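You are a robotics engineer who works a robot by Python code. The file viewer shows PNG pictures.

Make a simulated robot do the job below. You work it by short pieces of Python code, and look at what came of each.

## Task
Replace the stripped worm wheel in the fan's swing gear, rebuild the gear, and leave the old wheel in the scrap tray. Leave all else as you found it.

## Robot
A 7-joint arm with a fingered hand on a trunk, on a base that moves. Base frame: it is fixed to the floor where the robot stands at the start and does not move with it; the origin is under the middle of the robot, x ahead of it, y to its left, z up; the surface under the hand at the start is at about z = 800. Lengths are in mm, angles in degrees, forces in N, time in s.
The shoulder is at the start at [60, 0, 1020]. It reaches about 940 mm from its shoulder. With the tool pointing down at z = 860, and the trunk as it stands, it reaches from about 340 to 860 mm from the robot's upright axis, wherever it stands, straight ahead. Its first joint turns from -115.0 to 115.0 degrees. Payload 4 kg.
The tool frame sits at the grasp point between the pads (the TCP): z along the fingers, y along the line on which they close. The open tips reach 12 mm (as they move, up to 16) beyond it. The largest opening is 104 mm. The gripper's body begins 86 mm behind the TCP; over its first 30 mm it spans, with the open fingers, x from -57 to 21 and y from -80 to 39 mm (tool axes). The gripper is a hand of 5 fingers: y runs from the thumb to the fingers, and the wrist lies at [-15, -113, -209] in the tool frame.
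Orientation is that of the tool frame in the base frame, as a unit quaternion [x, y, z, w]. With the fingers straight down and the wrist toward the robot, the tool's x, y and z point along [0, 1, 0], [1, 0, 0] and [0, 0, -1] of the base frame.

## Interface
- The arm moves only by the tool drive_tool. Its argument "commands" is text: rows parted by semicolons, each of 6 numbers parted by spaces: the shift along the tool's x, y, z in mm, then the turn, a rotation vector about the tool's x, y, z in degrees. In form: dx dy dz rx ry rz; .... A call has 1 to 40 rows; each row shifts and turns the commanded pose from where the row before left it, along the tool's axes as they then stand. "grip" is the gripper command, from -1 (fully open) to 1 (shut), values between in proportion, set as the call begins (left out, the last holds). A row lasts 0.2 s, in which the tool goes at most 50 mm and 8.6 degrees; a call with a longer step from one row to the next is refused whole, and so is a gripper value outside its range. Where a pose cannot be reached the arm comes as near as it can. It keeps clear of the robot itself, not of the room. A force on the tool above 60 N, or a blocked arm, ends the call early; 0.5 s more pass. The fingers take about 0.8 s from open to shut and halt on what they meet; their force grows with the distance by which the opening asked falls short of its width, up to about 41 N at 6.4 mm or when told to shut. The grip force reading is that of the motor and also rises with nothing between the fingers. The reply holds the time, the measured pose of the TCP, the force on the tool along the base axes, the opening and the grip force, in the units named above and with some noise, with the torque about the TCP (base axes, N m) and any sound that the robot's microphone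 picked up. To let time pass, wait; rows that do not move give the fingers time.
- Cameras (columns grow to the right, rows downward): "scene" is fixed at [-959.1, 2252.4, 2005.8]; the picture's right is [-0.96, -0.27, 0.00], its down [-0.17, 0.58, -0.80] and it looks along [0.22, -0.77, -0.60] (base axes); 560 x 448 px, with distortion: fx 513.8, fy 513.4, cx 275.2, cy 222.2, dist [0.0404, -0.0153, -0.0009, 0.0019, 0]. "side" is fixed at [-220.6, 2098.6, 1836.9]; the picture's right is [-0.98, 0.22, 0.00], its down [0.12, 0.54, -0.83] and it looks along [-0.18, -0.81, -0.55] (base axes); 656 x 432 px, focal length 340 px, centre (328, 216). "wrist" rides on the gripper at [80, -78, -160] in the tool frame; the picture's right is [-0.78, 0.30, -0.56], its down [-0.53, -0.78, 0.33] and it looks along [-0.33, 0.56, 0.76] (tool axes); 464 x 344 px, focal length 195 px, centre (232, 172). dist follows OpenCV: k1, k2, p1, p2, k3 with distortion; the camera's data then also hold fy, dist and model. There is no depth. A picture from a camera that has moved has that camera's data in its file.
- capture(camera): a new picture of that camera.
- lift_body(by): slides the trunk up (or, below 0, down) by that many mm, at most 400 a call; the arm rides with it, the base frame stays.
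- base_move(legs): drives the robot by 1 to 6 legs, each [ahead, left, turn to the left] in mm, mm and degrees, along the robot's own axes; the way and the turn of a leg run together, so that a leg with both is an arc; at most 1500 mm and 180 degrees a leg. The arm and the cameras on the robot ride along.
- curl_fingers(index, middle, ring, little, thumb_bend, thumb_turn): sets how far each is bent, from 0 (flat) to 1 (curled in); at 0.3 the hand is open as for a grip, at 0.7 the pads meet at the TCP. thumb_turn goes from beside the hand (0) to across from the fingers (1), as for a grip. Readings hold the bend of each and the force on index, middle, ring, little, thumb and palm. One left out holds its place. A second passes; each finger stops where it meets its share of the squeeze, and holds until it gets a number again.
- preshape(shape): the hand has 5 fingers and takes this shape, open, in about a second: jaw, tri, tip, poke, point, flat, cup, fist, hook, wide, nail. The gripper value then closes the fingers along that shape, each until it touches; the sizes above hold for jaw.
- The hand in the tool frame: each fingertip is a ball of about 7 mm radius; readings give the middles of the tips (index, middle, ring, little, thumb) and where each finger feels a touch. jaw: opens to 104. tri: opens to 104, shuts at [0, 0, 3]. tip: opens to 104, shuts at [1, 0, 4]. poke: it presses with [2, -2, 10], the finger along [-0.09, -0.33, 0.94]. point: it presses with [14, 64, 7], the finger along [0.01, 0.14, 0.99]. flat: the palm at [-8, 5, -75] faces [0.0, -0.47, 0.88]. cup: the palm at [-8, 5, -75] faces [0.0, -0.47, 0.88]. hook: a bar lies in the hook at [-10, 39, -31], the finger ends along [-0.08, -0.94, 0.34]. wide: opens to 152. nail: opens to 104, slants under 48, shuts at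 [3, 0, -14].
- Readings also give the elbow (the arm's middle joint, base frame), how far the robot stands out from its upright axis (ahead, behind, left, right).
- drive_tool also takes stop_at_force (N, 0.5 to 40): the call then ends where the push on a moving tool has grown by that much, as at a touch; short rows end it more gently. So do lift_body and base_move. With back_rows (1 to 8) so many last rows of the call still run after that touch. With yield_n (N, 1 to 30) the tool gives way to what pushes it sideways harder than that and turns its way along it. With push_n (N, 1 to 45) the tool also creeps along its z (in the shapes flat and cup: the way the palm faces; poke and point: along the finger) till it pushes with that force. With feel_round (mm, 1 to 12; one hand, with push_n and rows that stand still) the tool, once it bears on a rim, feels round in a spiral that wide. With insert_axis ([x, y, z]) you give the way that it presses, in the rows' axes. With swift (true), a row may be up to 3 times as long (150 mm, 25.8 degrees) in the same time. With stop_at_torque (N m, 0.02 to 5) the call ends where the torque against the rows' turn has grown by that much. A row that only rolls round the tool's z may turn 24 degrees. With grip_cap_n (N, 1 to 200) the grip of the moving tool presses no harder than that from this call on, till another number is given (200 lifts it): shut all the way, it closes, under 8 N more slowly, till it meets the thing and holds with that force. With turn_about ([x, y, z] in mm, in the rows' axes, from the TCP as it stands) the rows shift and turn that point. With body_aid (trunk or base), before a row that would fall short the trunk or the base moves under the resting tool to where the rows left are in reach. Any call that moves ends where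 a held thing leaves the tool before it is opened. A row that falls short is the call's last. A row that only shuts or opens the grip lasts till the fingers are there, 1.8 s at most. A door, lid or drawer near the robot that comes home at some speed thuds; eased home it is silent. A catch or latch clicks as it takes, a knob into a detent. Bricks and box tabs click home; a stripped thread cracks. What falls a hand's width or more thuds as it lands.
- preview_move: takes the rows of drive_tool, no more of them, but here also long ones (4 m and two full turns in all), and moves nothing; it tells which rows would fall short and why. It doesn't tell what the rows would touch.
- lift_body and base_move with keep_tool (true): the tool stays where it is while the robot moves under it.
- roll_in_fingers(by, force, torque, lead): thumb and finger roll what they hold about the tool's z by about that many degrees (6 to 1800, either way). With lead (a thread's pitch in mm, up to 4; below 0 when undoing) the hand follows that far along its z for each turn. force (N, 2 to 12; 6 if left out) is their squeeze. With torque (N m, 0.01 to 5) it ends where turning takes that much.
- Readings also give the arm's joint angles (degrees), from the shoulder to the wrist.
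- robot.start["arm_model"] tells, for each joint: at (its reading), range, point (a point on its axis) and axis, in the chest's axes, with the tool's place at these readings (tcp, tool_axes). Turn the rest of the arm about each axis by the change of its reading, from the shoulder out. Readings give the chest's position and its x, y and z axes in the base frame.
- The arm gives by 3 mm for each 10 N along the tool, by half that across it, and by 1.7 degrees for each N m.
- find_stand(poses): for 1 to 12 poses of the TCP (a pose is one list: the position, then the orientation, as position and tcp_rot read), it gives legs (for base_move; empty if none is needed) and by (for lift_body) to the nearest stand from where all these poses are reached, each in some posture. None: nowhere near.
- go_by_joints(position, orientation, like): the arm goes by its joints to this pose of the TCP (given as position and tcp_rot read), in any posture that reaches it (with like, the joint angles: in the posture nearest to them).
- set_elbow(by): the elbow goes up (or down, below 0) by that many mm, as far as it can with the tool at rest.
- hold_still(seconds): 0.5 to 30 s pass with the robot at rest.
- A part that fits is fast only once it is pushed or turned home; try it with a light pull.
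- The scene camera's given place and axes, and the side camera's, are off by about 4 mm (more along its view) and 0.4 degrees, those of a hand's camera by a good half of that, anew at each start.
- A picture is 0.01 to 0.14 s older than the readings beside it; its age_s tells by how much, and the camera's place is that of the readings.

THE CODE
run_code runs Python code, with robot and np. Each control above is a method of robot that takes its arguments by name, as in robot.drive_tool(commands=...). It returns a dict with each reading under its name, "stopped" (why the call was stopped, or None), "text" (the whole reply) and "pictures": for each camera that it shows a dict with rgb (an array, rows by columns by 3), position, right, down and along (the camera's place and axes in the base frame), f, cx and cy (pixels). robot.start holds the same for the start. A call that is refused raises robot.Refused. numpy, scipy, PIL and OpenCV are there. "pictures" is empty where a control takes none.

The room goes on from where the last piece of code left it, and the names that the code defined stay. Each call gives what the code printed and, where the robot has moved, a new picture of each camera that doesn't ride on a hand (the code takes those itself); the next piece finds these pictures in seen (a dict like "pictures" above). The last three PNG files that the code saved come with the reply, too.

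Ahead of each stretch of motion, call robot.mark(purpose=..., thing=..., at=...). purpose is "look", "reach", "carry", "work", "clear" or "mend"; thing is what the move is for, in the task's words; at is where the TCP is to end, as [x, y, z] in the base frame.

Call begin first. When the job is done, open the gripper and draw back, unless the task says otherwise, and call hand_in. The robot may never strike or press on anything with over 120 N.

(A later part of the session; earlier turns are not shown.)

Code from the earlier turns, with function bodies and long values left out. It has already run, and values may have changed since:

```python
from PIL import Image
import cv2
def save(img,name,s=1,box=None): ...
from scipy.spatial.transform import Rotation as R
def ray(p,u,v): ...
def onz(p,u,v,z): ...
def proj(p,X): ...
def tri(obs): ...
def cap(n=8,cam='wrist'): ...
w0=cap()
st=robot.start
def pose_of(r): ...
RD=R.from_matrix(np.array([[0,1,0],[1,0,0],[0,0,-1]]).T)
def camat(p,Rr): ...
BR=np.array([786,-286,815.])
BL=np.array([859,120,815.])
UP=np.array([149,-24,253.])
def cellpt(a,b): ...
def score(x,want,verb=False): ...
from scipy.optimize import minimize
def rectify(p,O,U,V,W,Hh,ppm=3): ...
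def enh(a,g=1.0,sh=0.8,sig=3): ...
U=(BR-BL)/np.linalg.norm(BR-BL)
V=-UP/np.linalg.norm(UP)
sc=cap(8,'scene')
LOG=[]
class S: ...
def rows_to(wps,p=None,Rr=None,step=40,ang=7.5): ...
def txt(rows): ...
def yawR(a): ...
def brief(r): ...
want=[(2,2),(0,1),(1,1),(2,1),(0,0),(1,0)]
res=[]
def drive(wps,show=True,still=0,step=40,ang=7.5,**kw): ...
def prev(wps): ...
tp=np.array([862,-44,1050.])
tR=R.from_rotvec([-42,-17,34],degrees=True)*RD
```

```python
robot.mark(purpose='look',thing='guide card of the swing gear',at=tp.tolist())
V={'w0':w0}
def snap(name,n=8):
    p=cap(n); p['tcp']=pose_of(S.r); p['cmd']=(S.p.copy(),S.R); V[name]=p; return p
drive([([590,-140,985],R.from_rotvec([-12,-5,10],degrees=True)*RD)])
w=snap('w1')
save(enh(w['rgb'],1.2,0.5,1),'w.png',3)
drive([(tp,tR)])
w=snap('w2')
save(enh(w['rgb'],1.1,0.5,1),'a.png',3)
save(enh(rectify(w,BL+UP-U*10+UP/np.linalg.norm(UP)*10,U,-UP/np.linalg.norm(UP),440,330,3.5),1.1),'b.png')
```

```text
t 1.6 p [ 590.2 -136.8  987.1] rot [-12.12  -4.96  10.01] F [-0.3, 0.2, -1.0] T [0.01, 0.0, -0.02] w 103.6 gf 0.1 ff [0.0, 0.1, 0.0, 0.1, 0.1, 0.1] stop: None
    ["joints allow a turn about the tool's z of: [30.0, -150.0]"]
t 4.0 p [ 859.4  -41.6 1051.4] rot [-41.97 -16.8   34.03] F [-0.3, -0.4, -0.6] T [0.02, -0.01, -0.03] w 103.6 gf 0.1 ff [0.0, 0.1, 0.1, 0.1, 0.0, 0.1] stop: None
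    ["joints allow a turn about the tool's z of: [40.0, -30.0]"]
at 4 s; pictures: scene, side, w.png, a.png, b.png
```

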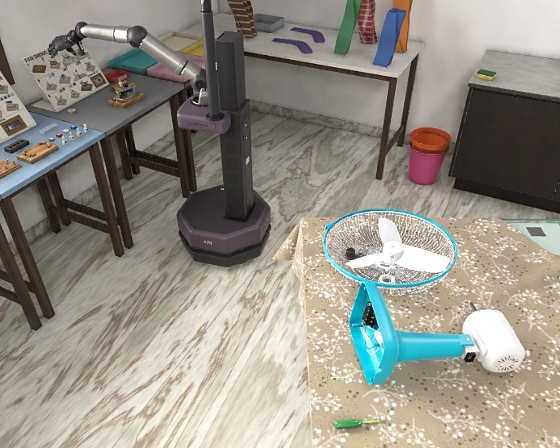

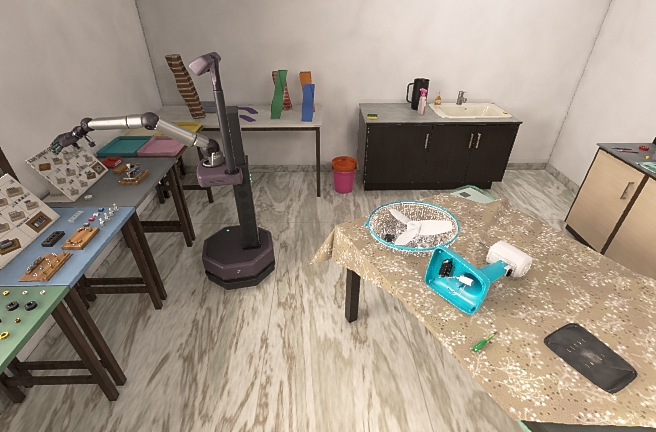

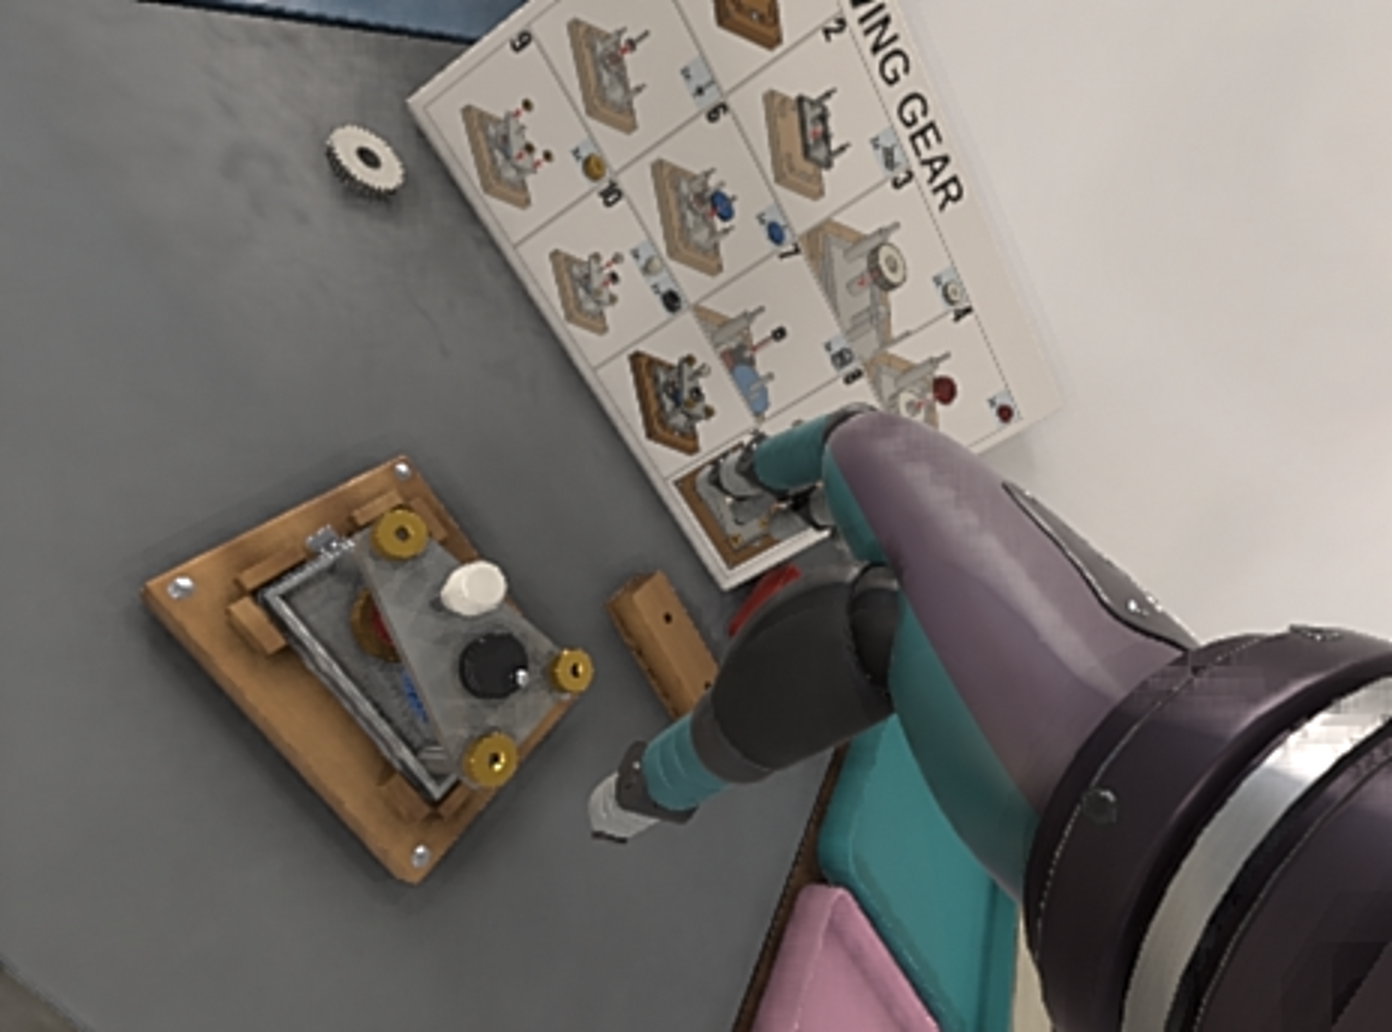

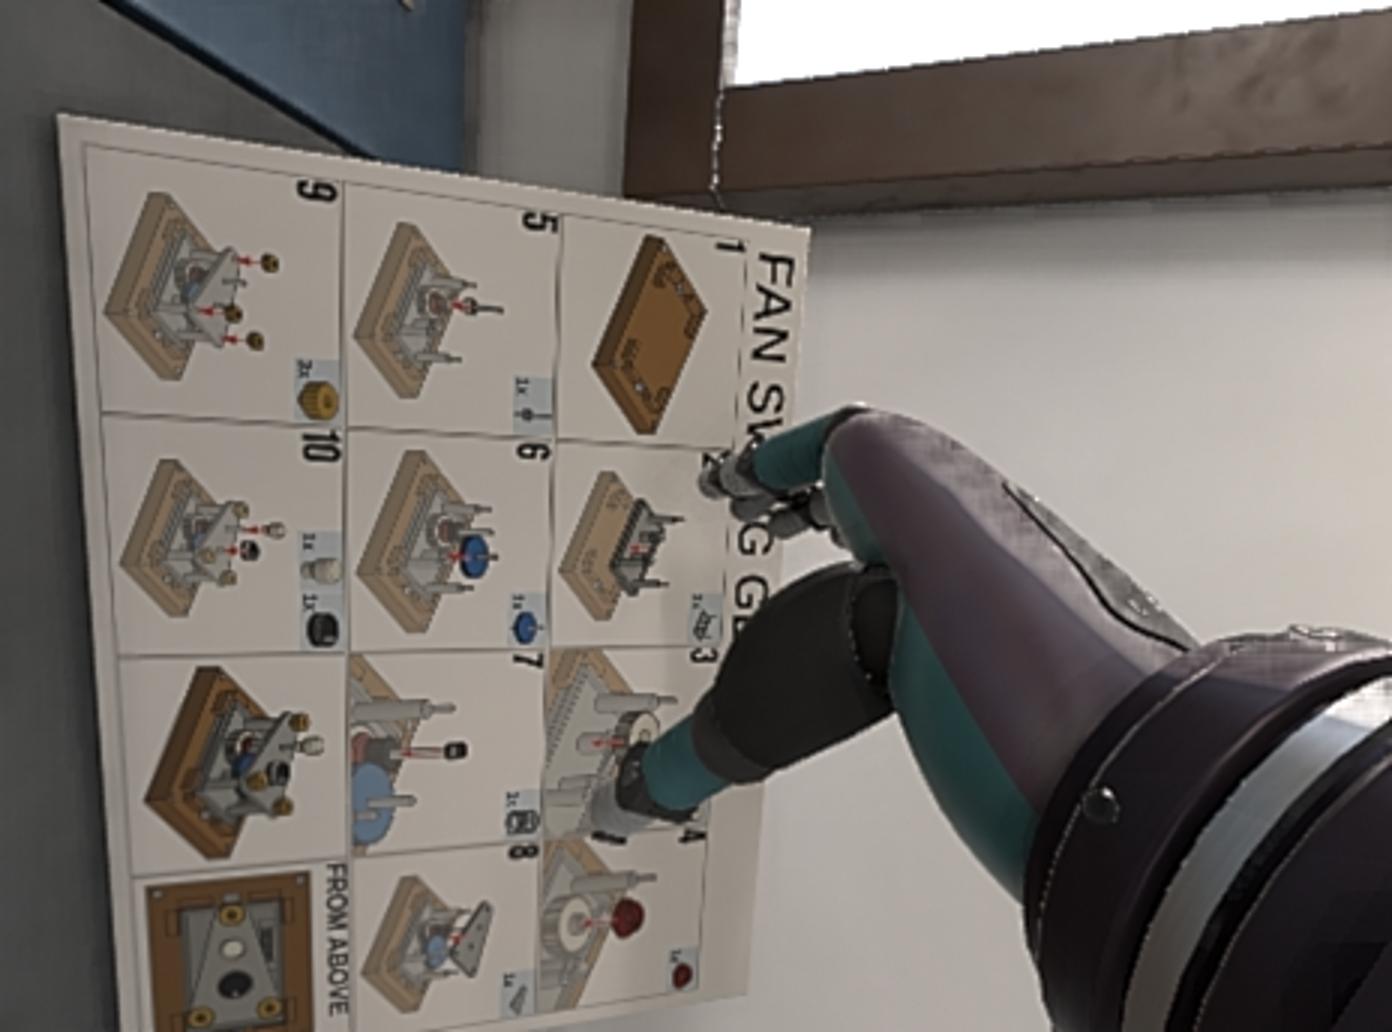

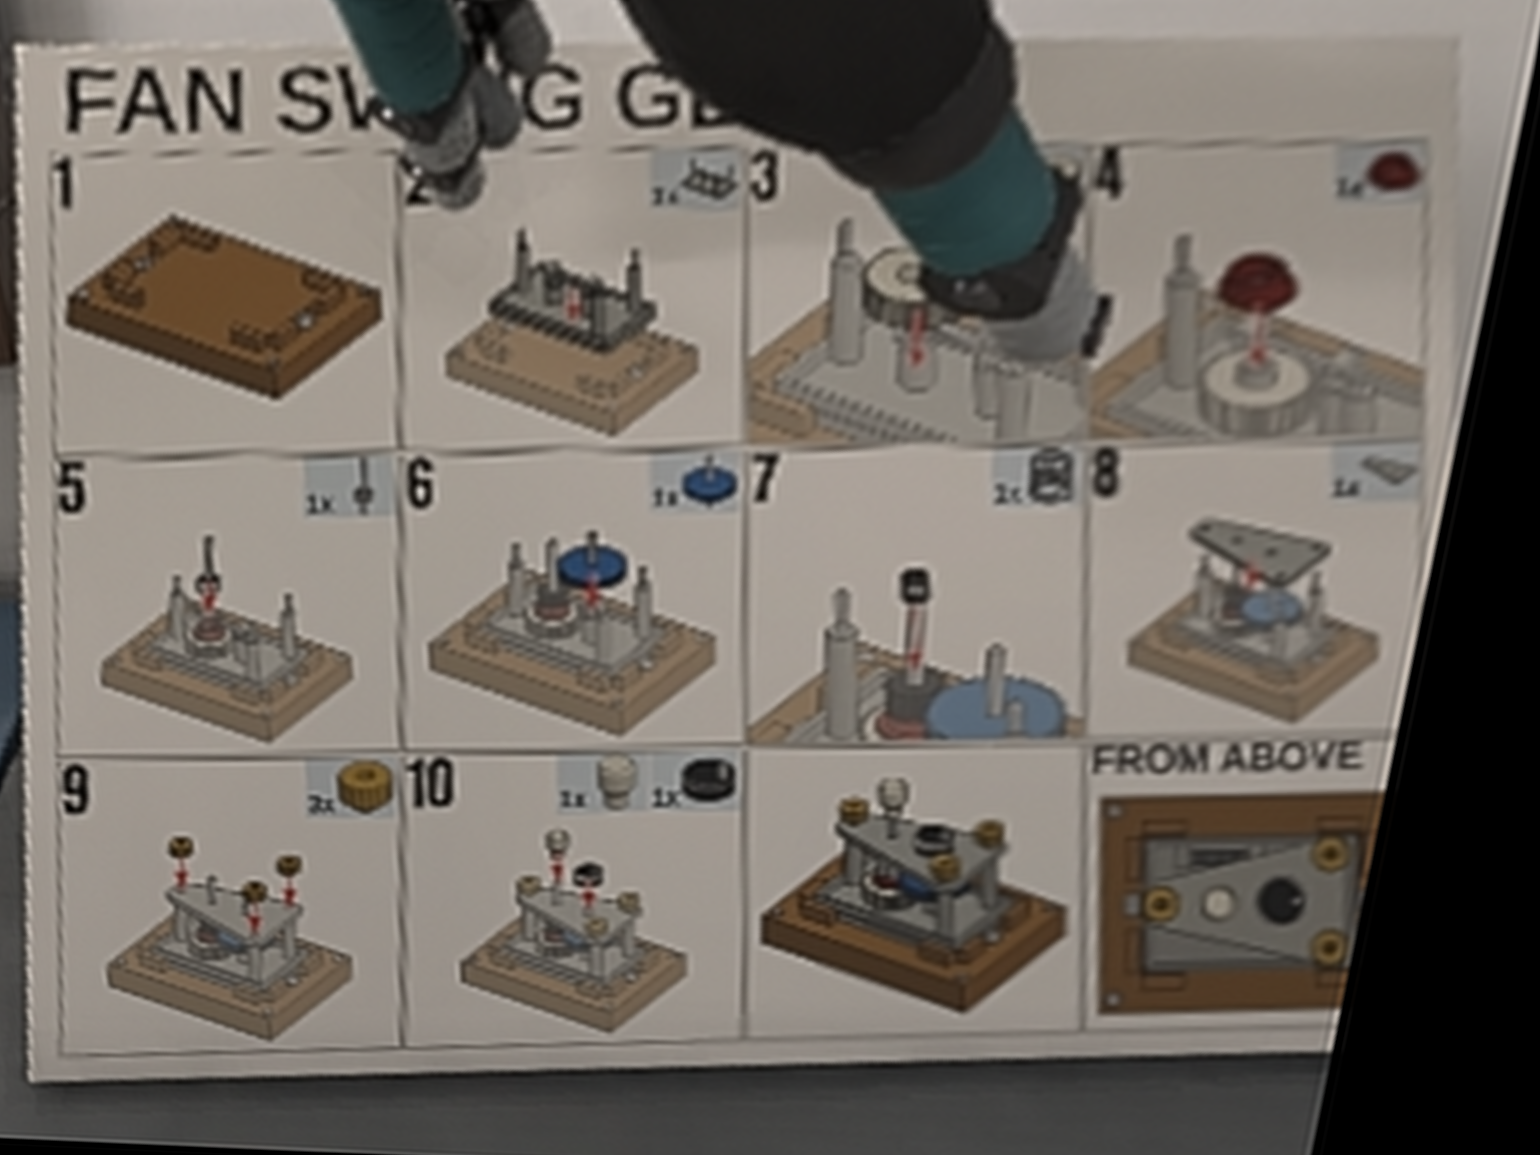

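```python
ps=[robot.capture(camera='wrist')['pictures']['wrist'] for i in range(6)]
for q in ps: print(q['position'],np.round(q['along'],4).tolist(),q['age_s'])
print(V['w2']['position'],camat(*V['w2']['tcp'])['position'],camat(*V['w2']['cmd'])['position'])
print(V['w1']['position'],camat(*V['w1']['tcp'])['position'],camat(*V['w1']['cmd'])['position'])
print(np.std([q['rgb'].astype(float) for q in ps],0).mean())
print(S.r['text'])
w=cap(24)
Vd=-UP/np.linalg.norm(UP); O=BL+UP-U*10-Vd*10
save(enh(rectify(w,O+U*10+Vd*128,U,Vd,200,90,7.5),1.3,0.8,6),'a.png')
save(enh(rectify(w,O+U*210+Vd*38,U,Vd,200,180,7),1.3,0.8,6),'b.png')
save(enh(rectify(w,O+U*110+Vd*212,U,Vd,200,90,7.5),1.3,0.8,6),'w.png')
```

```text
[ 693.4   44.1 1106.3] [0.92, -0.2732, -0.281] 0.127
[ 693.4   44.1 1106.3] [0.92, -0.2732, -0.281] 0.127
[ 693.4   44.1 1106.3] [0.92, -0.2732, -0.281] 0.127
[ 693.4   44.1 1106.3] [0.92, -0.2732, -0.281] 0.127
[ 693.4   44.1 1106.3] [0.92, -0.2732, -0.281] 0.127
[ 693.4   44.1 1106.3] [0.92, -0.2732, -0.281] 0.127
[ 693.4   44.1 1106.3] [ 694.12   45.58 1105.85] [ 696.48   43.03 1103.94]
[ 484.1  -42.6 1120. ] [ 485.11  -41.57 1120.4 ] [ 484.84  -45.07 1118.46]
6.4040463377269745
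t: 4.0
position: [859.4, -41.6, 1051.4]
tcp_rot: [0.421, 0.824, -0.149, 0.348]
contact_force: [-0.3, -0.4, -0.6]
wrist_torque: [0.02, -0.01, -0.03]
width: 103.6
gripper_force: 0.1
shape: jaw
bend: [0.3, 0.3, 0.3, 0.3, 0.3, 0.97]
finger forces: [0.0, 0.1, 0.1, 0.1, 0.0, 0.1]
fingertips: [[6.0, 58.1, 2.7], [-10.9, 58.5, 3.9], [-27.8, 58.6, 0.0], [-42.4, 56.9, -19.6], [0.6, -59.0, 2.2]]
joint angles: [-12.9, 54.0, -36.0, 45.2, -139.6, -30.5, 109.7]
elbow: [336.1, 62.6, 1224.1]
joints allow a turn about the tool's z of: [40.0, -30.0]
trunk travel left (down, up): [-600.0, 390.0]
robot x, y, heading: [-1.5, -2.2, -0.3]
stands out: [929.0, 276.0, 276.0, 276.0]
chest position: [1.7, 1.3, 1018.8]
chest axes: [[1.0, 0.0, -0.0022], [0.0, 1.0, -0.0008], [0.0022, 0.0008, 1.0]]
at 4 s; pictures: a.png, b.png, w.png
```

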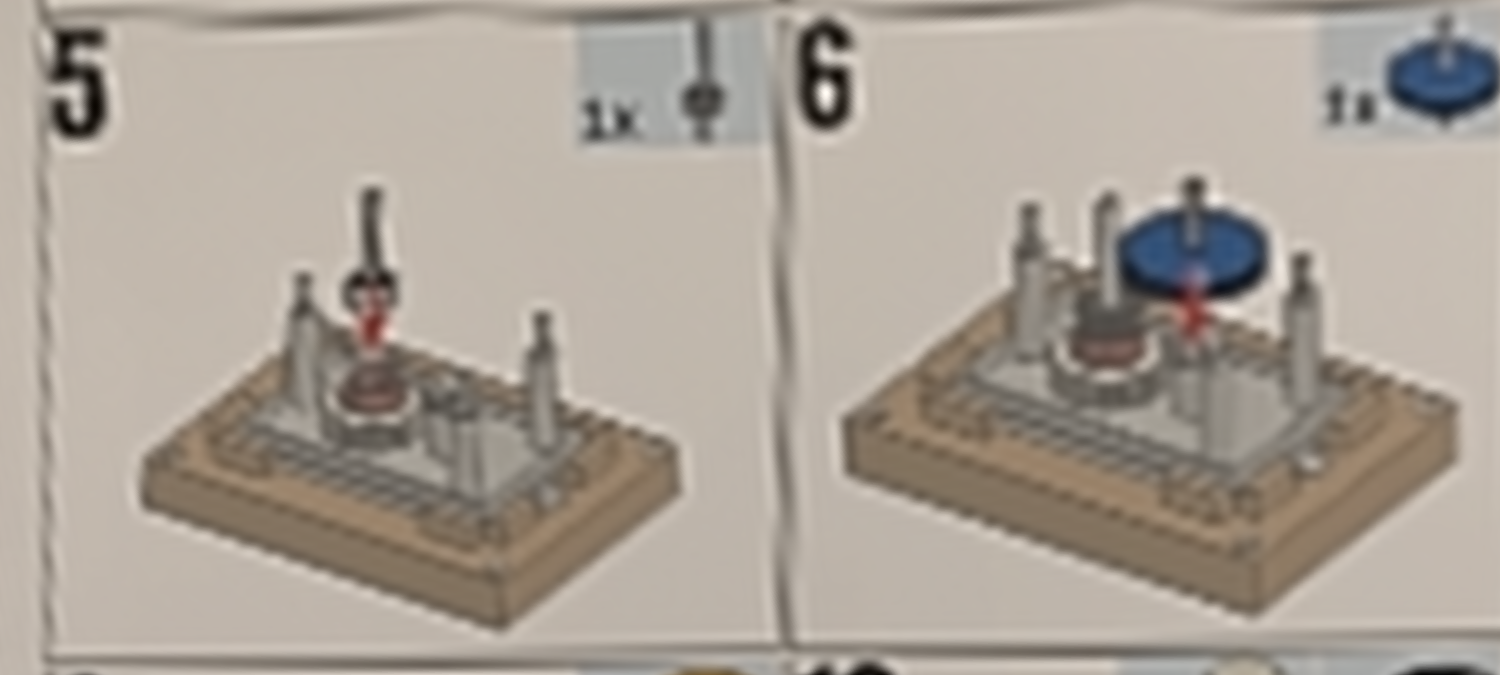

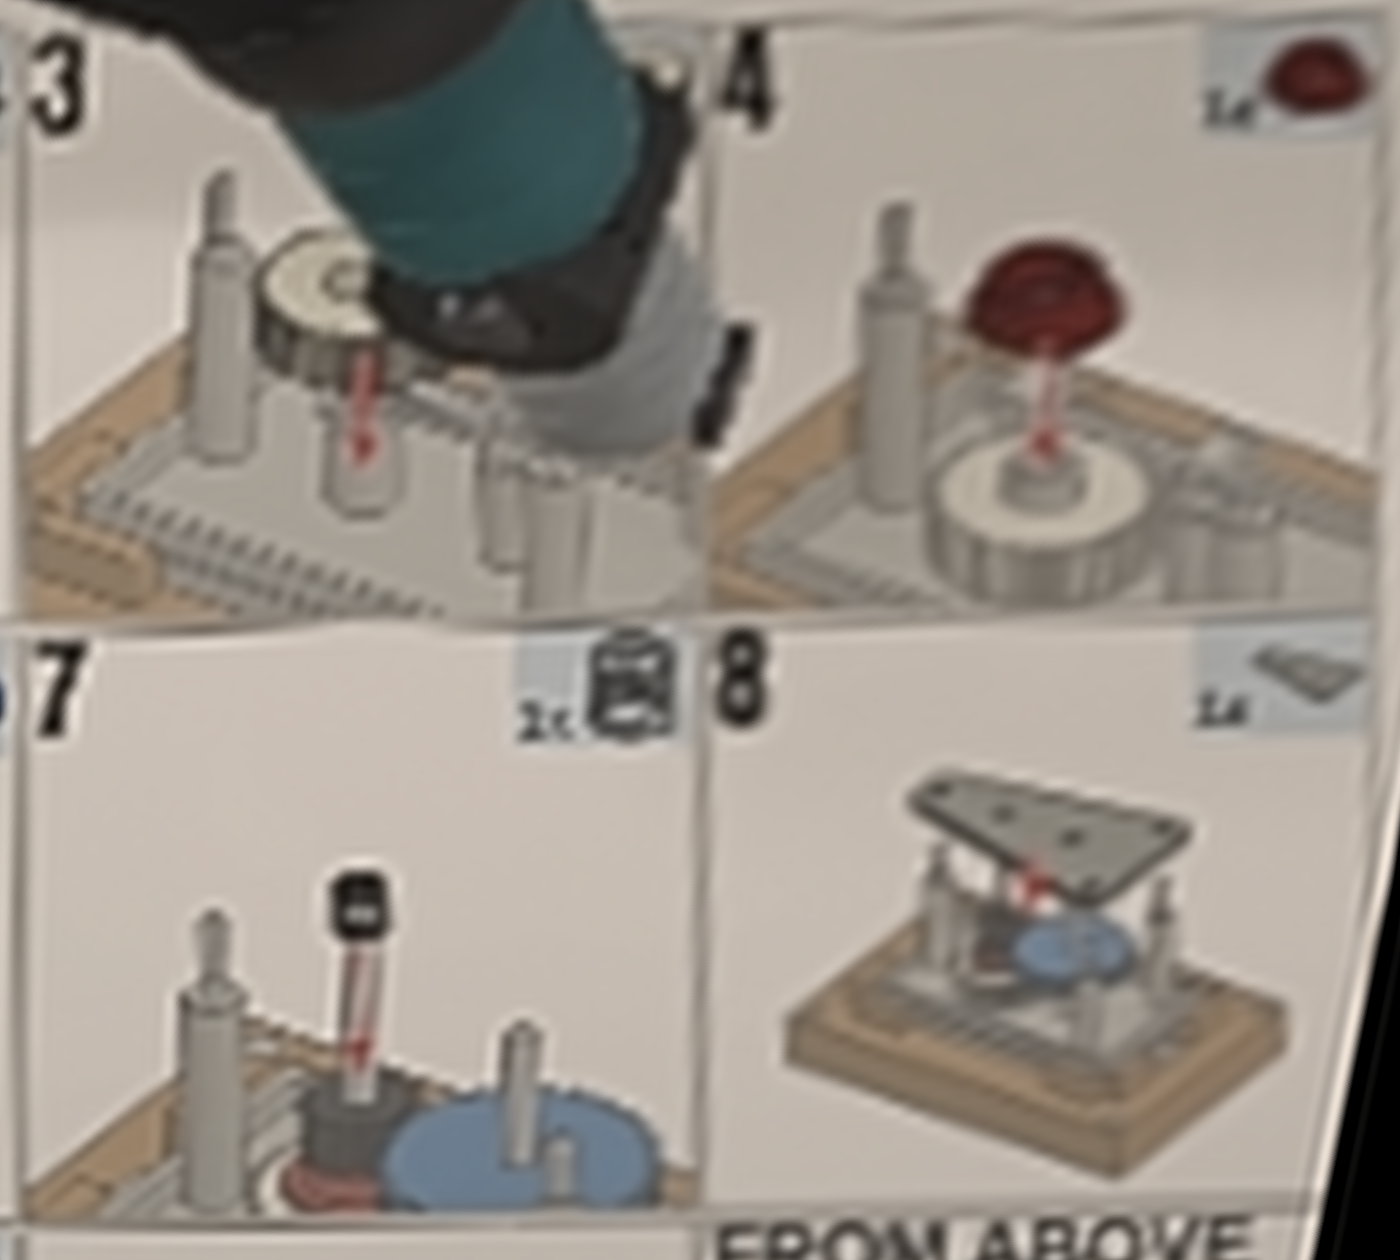

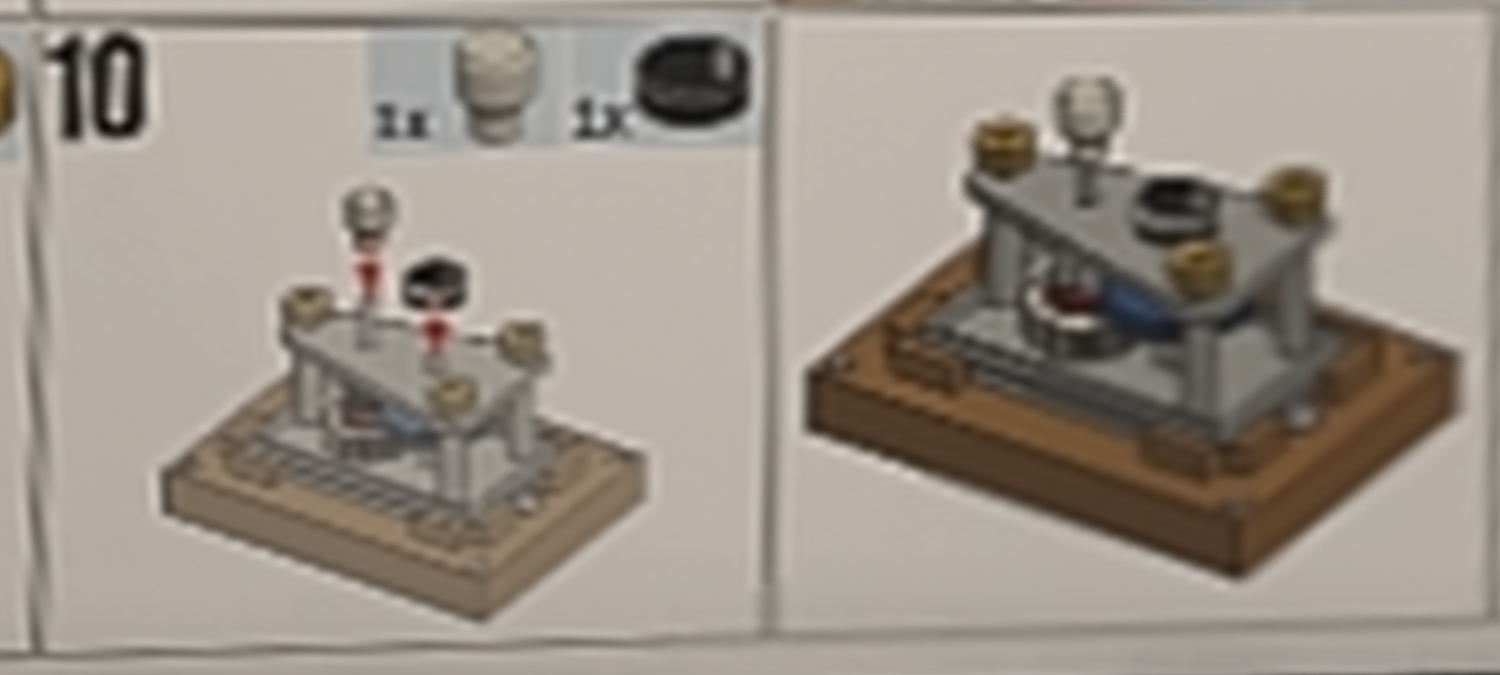

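```python
from PIL import ImageDraw
def zoom(p,box,s,name=None,g=1.25,marks=None,lines=None,grid=10,sh=0.6,gamma=1.0):
    x0,y0,x1,y1=[int(round(b)) for b in box]
    a,b=np.meshgrid(x0+(np.arange((x1-x0)*s)+.5)/s-.5,y0+(np.arange((y1-y0)*s)+.5)/s-.5)
    im=cv2.remap(np.asarray(p['rgb'],np.float32),a.astype(np.float32),b.astype(np.float32),cv2.INTER_LANCZOS4)
    im=enh(im,g,sh,s*1.0); im=255*(im/255)**gamma
    im=Image.fromarray(im.astype(np.uint8));d=ImageDraw.Draw(im)
    if grid:
        for u in range(-(-x0//grid)*grid,x1,grid): d.line([((u-x0)*s,0),((u-x0)*s,8)],fill='yellow'); d.text(((u-x0)*s+2,8),str(u),fill='yellow')
        for v in range(-(-y0//grid)*grid,y1,grid): d.line([(0,(v-y0)*s),(8,(v-y0)*s)],fill='yellow'); d.text((10,(v-y0)*s-4),str(v),fill='yellow')
    for X in (marks or []):
        u,v=(proj(p,X)-[x0,y0])*s; d.line([(u-5,v),(u+5,v)],fill='cyan');d.line([(u,v-5),(u,v+5)],fill='cyan')
    for L in (lines or []):
        uv=(proj(p,np.array(L))-[x0,y0])*s; d.line([tuple(q) for q in uv],fill=(0,255,0))
    if name: im.save(name)
    return im
def circ(c,r,n=48):
    a=np.linspace(0,2*np.pi,n+1); return np.array(c,float)+r*np.c_[np.cos(a),np.sin(a),0*a]
zoom(V['w1'],(40,140,250,300),7,'a.png')
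def z0(u,v): return (V['w0'],105+u/8,75+v/8)
def z1(u,v): return (V['w1'],u/3,v/3)
for n,(a,b) in dict(nutA=((538,163),(402,534)),nutB=((829,592),(495,762)),nutC=((955,445),(576,669)),knob=((716,205),(484,587)),pin=((845,432),(522,677)),
  s1=((166,385),(180,587)),s2=((735,884),(420,856)),s3=((954,603),(0,0)),hole1=((1158,459),(668,618))).items():
    if b[0]: print(n,tri([z0(*a),z1(*b)]))
print('wheel',tri([(V['w0'],339/2.5,40/2.5),z1(368,157)]))
```

```text
nutA (array([593.87, -66.58, 889.67]), [array([0.1, 0. ]), array([-0.2, -0. ])])
nutB (array([ 550.37, -153.1 ,  890.07]), [array([ 0.4, -0. ]), array([-0.6, -0. ])])
nutC (array([ 603.23, -163.21,  888.57]), [array([ 0.4, -0.1]), array([-0.5, -0. ])])
knob (array([587.47, -97.37, 915.92]), [array([ 0.6, -0. ]), array([-0.8, -0.1])])
pin (array([ 580.72, -140.11,  895.44]), [array([ 0.3, -0. ]), array([-0.3, -0. ])])
s1 (array([549.11, -31.31, 822.99]), [array([ 0., -0.]), array([-0.,  0.])])
s2 (array([ 520.09, -178.29,  825.29]), [array([ 0.3, -0. ]), array([-0.4,  0. ])])
hole1 (array([ 710.39, -236.87,  827.15]), [array([ 0.2, -0.1]), array([-0.3,  0. ])])
wheel (array([798.9 ,  99.57, 801.97]), [array([0., 0.]), array([-0.,  0.])])
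at 4 s; pictures: a.png
```

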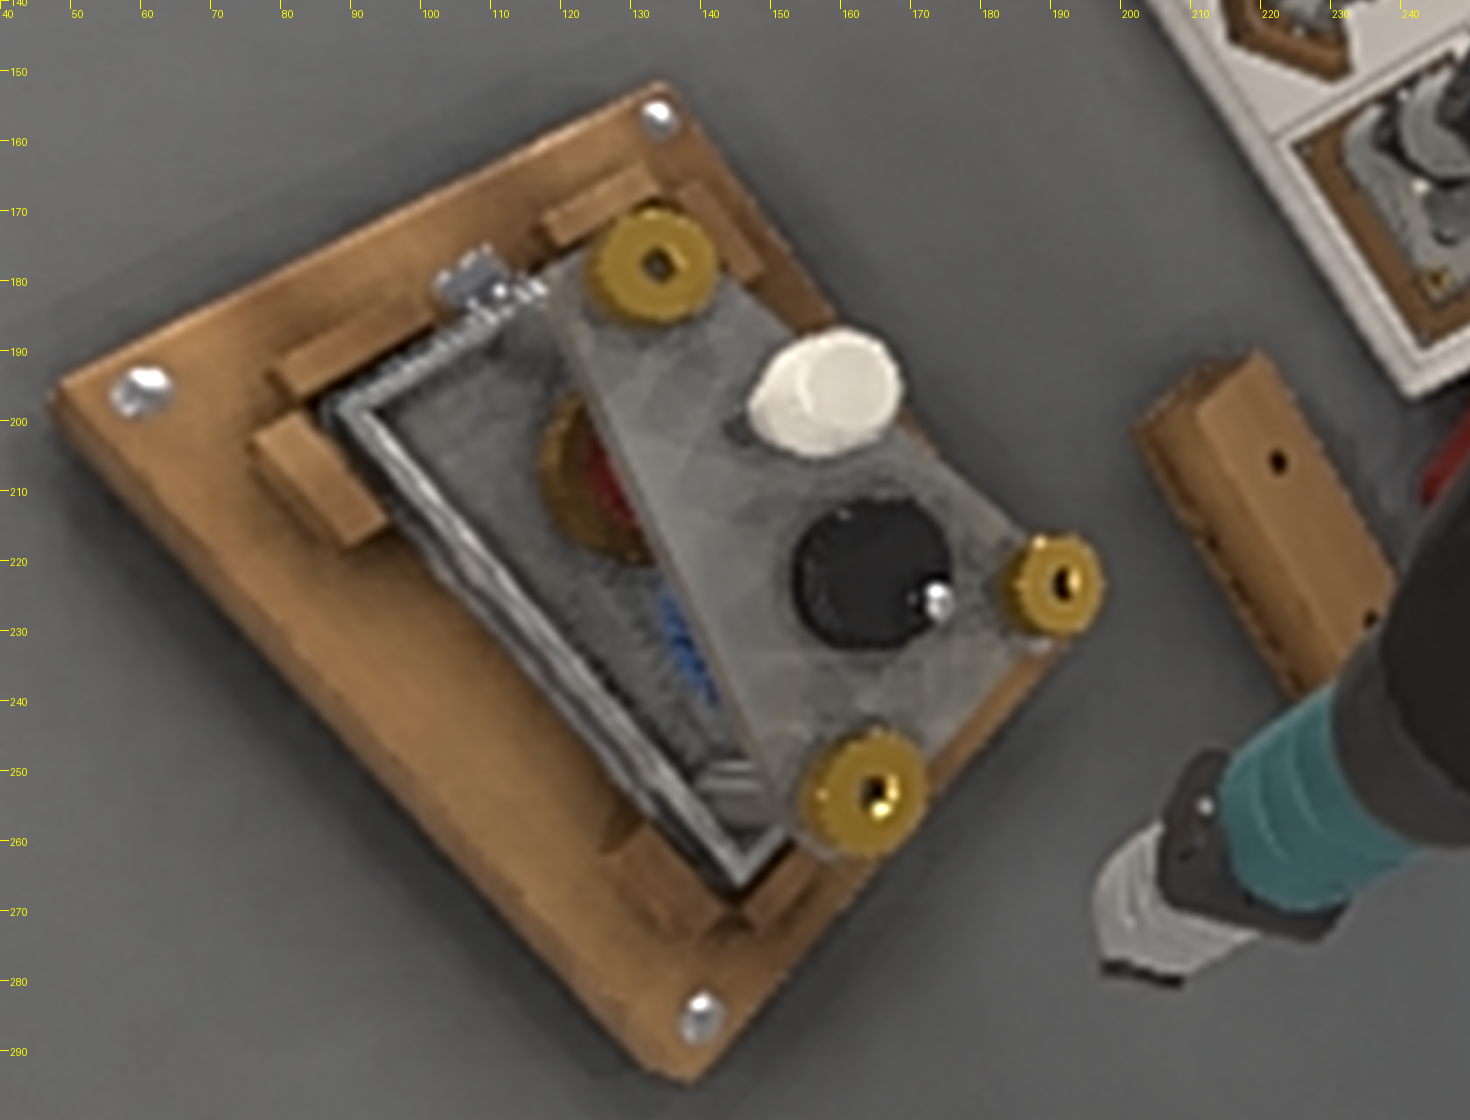

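```python
CAMp=np.array([80,-78,-160.])
YAW=-10.7; RG=yawR(YAW)
prev([([587.5,-97.4,965],RG),([587.5,-97.4,908],RG),([587.5,-97.4,840],RG),([550,-153,885],RG),([603,-163,885],RG),([710,-237,860],RG),([799,99,810],RG)])
robot.mark(purpose='reach',thing='white knob',at=[587.5,-97.4,910])
drive([([587.5,-97.4,965],RG)],step=45)
r=robot.preshape(shape='tip'); S.r=r; print(r['text'])
w=snap('k0')
save(enh(w['rgb'],1.2,0.5,1),'w.png',3)
```

```text
every row is in reach
fingertips at the last pose, as now bent (base frame): [[855.0, 94.0, 808.0], [853.0, 77.0, 807.0], [850.0, 61.0, 811.0], [845.0, 46.0, 830.0], [739.0, 110.0, 809.0]]
t 7.1 p [586.5 -97.7 963.3] rot [  0.16  -0.16 -10.8 ] F [-0.9, 0.7, 0.7] T [-0.03, -0.01, 0.0] w 103.6 gf 0.1 ff [0.0, 0.0, 0.0, 0.0, 0.0, 0.0] stop: None
    ["joints allow a turn about the tool's z of: [30.0, -140.0]"]
t: 8.0
position: [586.3, -97.6, 963.7]
tcp_rot: [0.77, 0.637, 0.002, 0.0]
contact_force: [-0.2, 1.0, -0.1]
wrist_torque: [-0.02, 0.0, 0.03]
width: 103.3
gripper_force: 0.1
shape: tip
bend: [0.31, 0.92, 0.93, 0.93, 0.3, 0.97]
finger forces: [0.0, 0.0, 0.0, 0.0, 0.0, 0.1]
fingertips: [[0.7, 57.6, 2.9], [-9.3, -2.7, -45.4], [-24.8, -7.4, -51.9], [-36.8, -9.2, -55.7], [0.6, -59.0, 2.2]]
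joint angles: [-26.8, 27.4, -50.7, 100.6, -131.5, -30.5, 141.3]
elbow: [205.1, 72.1, 1329.9]
trunk travel left (down, up): [-600.0, 390.0]
robot x, y, heading: [-1.5, -2.2, -0.3]
stands out: [654.0, 276.0, 276.0, 276.0]
chest position: [1.0, 0.4, 1020.2]
chest axes: [[1.0, 0.0, -0.0014], [0.0, 1.0, -0.0006], [0.0014, 0.0006, 1.0]]
at 8 s; pictures: scene, side, w.png
```

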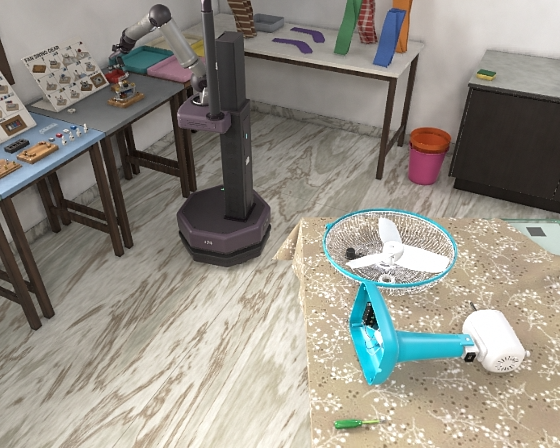

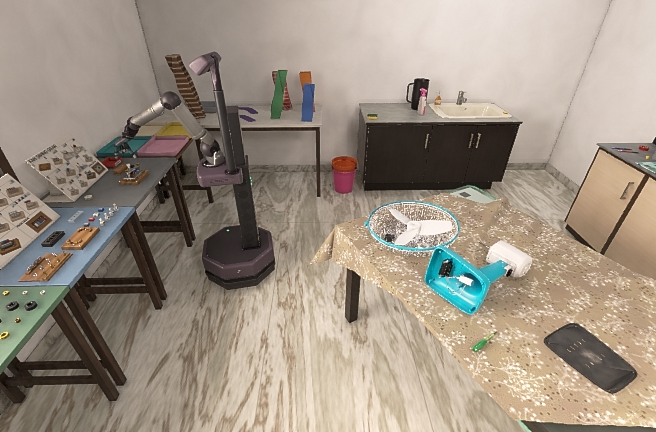

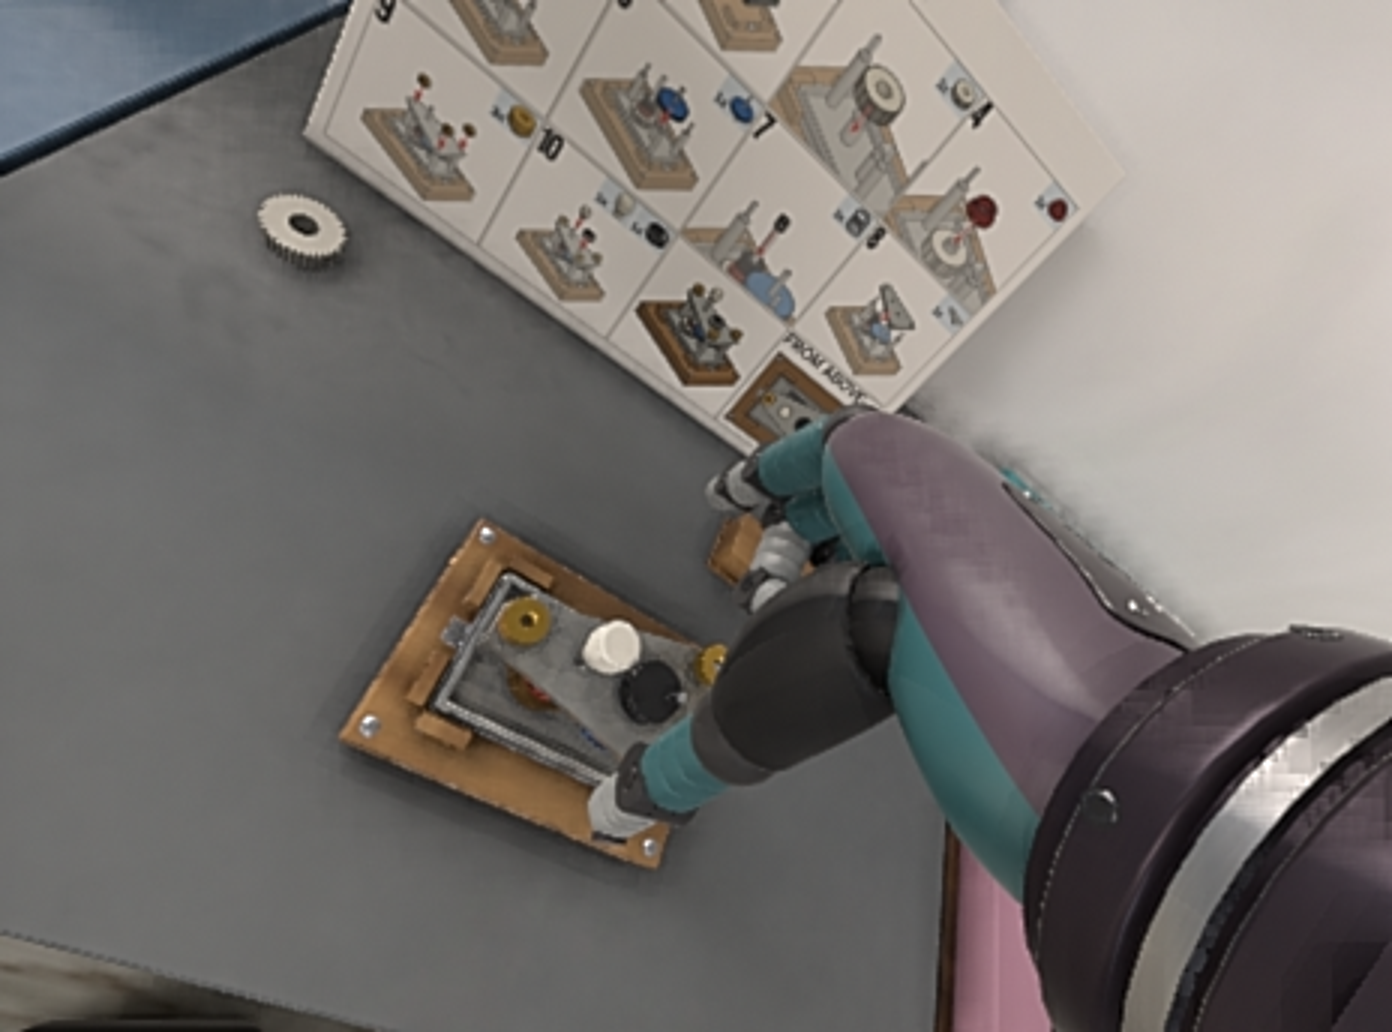

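```python
from scipy.optimize import least_squares
# nominal mount rotation from all views
def camR(p): 
    return R.from_matrix(np.array([p['right'],p['down'],p['along']]).T)
V['w0']['tcp']=pose_of(st)
MR=R.concatenate([V[k]['tcp'][1].inv()*camR(V[k]) for k in V]).mean()
print(MR.as_matrix().T.round(4).tolist())
for k in V:
    Rt=camR(V[k])*MR.inv()
    print(k,V[k]['tcp'][1].inv().apply(V[k]['position']-V[k]['tcp'][0]),(V[k]['tcp'][1].inv()*Rt).as_rotvec(degrees=True))
# card plane from triangulated corners
cBL=tri([(V['w1'],408/3,100/3),(V['w2'],58/3,114/3),(V['k0'],305/3,132/3)]);print(cBL)
cBR=tri([(V['w0'],667/2.5,318/2.5),(V['w1'],725/3,590/3)]);print(cBR)
cTR=tri([(V['w0'],135+1390/6,195/6),(V['w1'],1063/3,405/3),(V['w2'],747/3,995/3),(V['k0'],1127/3,172/3)]);print(cTR)
O=cBL[0];Uc=cBR[0]-O;Uc/=np.linalg.norm(Uc);Vc=cTR[0]-cBR[0];Vc-=Uc*(Vc@Uc);Hc=np.linalg.norm(Vc);Vc/=Hc
Oc=O+Vc*Hc
ppm=2
rect={k:rectify(V[k],Oc,Uc,-Vc,420,Hc,ppm) for k in V}
save(np.clip(np.vstack([np.hstack([rect['w0'],rect['w1']]),np.hstack([rect['w2'],rect['k0']])])*1.2,0,255),'a.png',0.9)
```

```text
[[-0.7758, 0.2953, -0.5575], [-0.5344, -0.7773, 0.332], [-0.3353, 0.5556, 0.7609]]
w0 [  80.   -76.9 -159.9] [ 0.1   0.09 -0.02]
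w1 [  79.26  -78.1  -159.41] [-0.05 -0.02 -0.  ]
w2 [  79.11  -78.34 -159.75] [-0.1   0.02  0.06]
k0 [  81.04  -75.83 -160.74] [ 0.05 -0.09 -0.04]
(array([861.89, 124.08, 803.06]), [array([0.3, 0.1]), array([0.1, 0.2]), array([-0.4, -0. ])])
(array([ 786.49, -285.68,  812.21]), [array([-0.1,  0. ]), array([0., 0.])])
(array([ 941.45, -311.73, 1065.27]), [array([ 1. , -1.2]), array([0.1, 0.2]), array([-0.8, -0.5]), array([-0.4,  0.7])])
at 8 s; pictures: a.png
```

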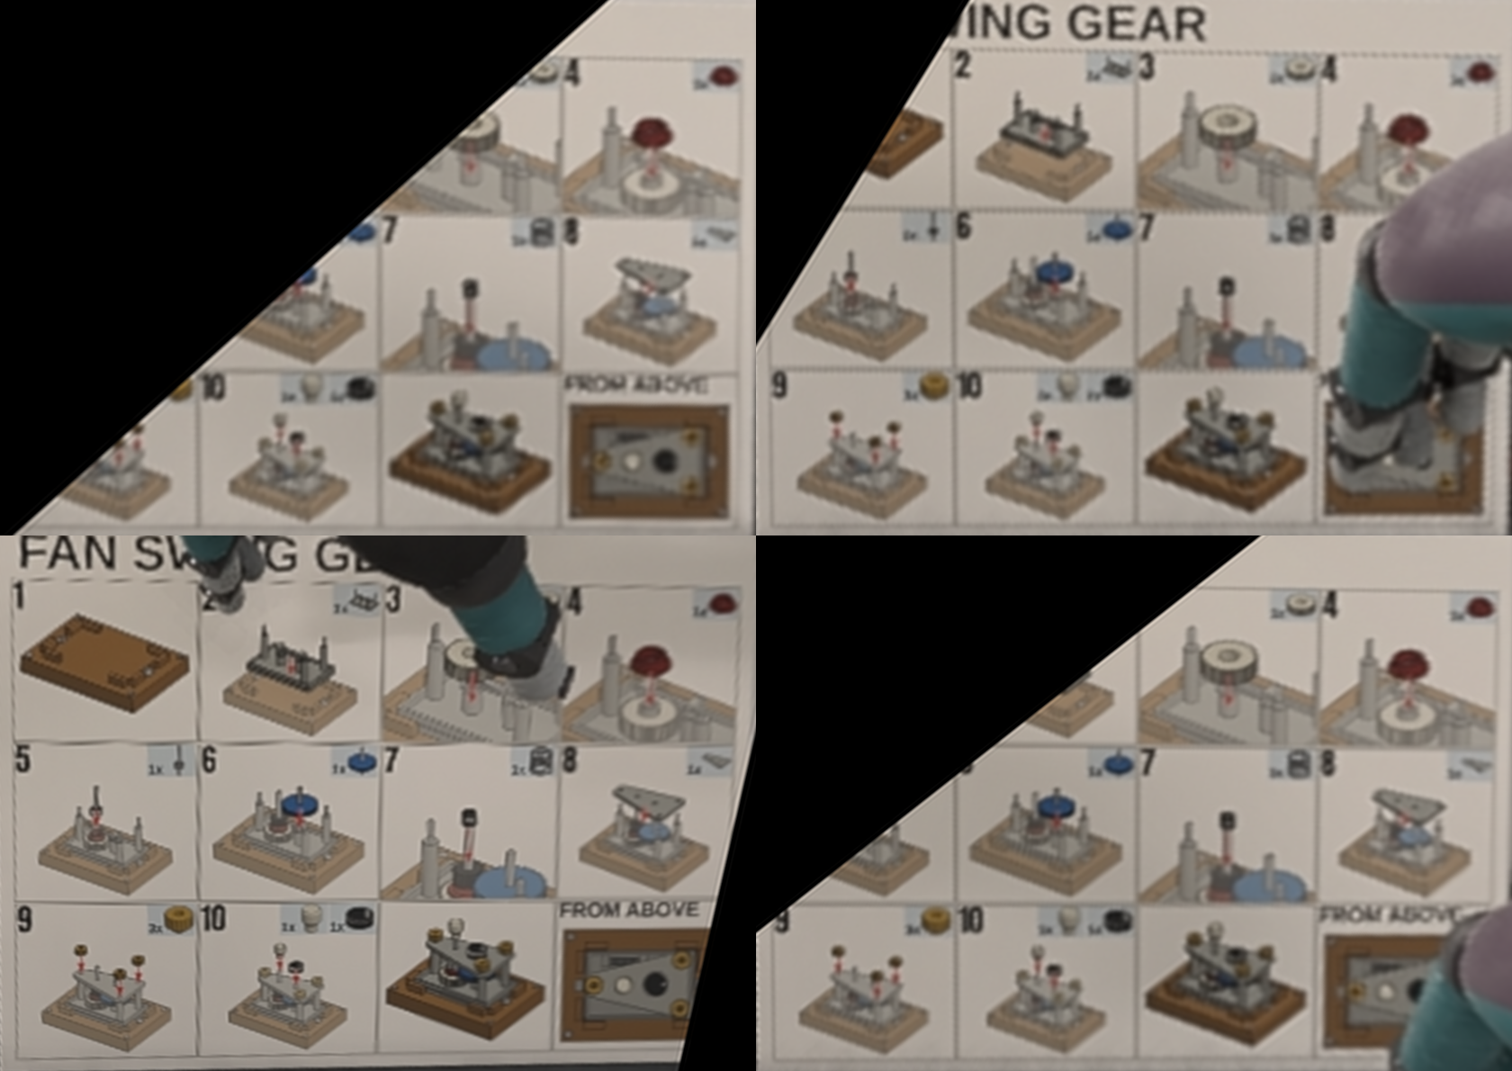

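```python
for i in range(5):
    r=robot.hold_still(seconds=0.5); S.r=r
    q=robot.capture(camera='wrist')['pictures']['wrist']
    p_,R_=pose_of(r); Rt=camR(q)*MR.inv()
    print(r['t'],p_,(R_*RD.inv()).as_rotvec(degrees=True),'| cam',q['position'],q['position']-Rt.apply(CAMp),(Rt*RD.inv()).as_rotvec(degrees=True),q['age_s'],r['contact_force'],r['joint angles'])
w=snap('k1')
print(cv2.phaseCorrelate(V['k0']['rgb'][:170,:230].mean(2),w['rgb'][:170,:230].mean(2)))
```

```text
8.5 [586.4 -97.6 963.6] [  0.16  -0.16 -10.8 ] | cam [ 526.5   -4.3 1124.5] [588.49 -97.23 964.48] [  0.08  -0.09 -10.75] 0.127 [-0.1, -0.6, 0.6] [-26.8, 27.4, -50.6, 100.5, -131.4, -30.5, 141.3]
9.0 [586.4 -97.6 963.6] [  0.16  -0.16 -10.8 ] | cam [ 526.5   -4.3 1124.4] [588.49 -97.23 964.38] [  0.08  -0.09 -10.75] 0.104 [-0.6, -1.0, 0.1] [-26.8, 27.4, -50.6, 100.5, -131.4, -30.5, 141.3]
9.5 [586.4 -97.6 963.6] [  0.16  -0.16 -10.8 ] | cam [ 526.5   -4.3 1124.4] [588.49 -97.23 964.38] [  0.09  -0.09 -10.75] 0.113 [-0.3, 0.0, -0.1] [-26.8, 27.4, -50.6, 100.5, -131.4, -30.5, 141.3]
10.1 [586.4 -97.6 963.6] [  0.16  -0.16 -10.8 ] | cam [ 526.5   -4.3 1124.4] [588.49 -97.23 964.38] [  0.08  -0.09 -10.75] 0.123 [0.4, -0.4, -0.2] [-26.8, 27.4, -50.6, 100.5, -131.4, -30.5, 141.3]
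10.6 [586.4 -97.5 963.6] [  0.16  -0.16 -10.8 ] | cam [ 526.5   -4.3 1124.4] [588.49 -97.23 964.38] [  0.09  -0.09 -10.75] 0.099 [0.0, 0.1, 0.3] [-26.8, 27.4, -50.6, 100.5, -131.4, -30.5, 141.3]
((0.08149257493644768, 0.05029344115844481), 1.0046904535010754)
at 11 s; pictures: scene, side
```

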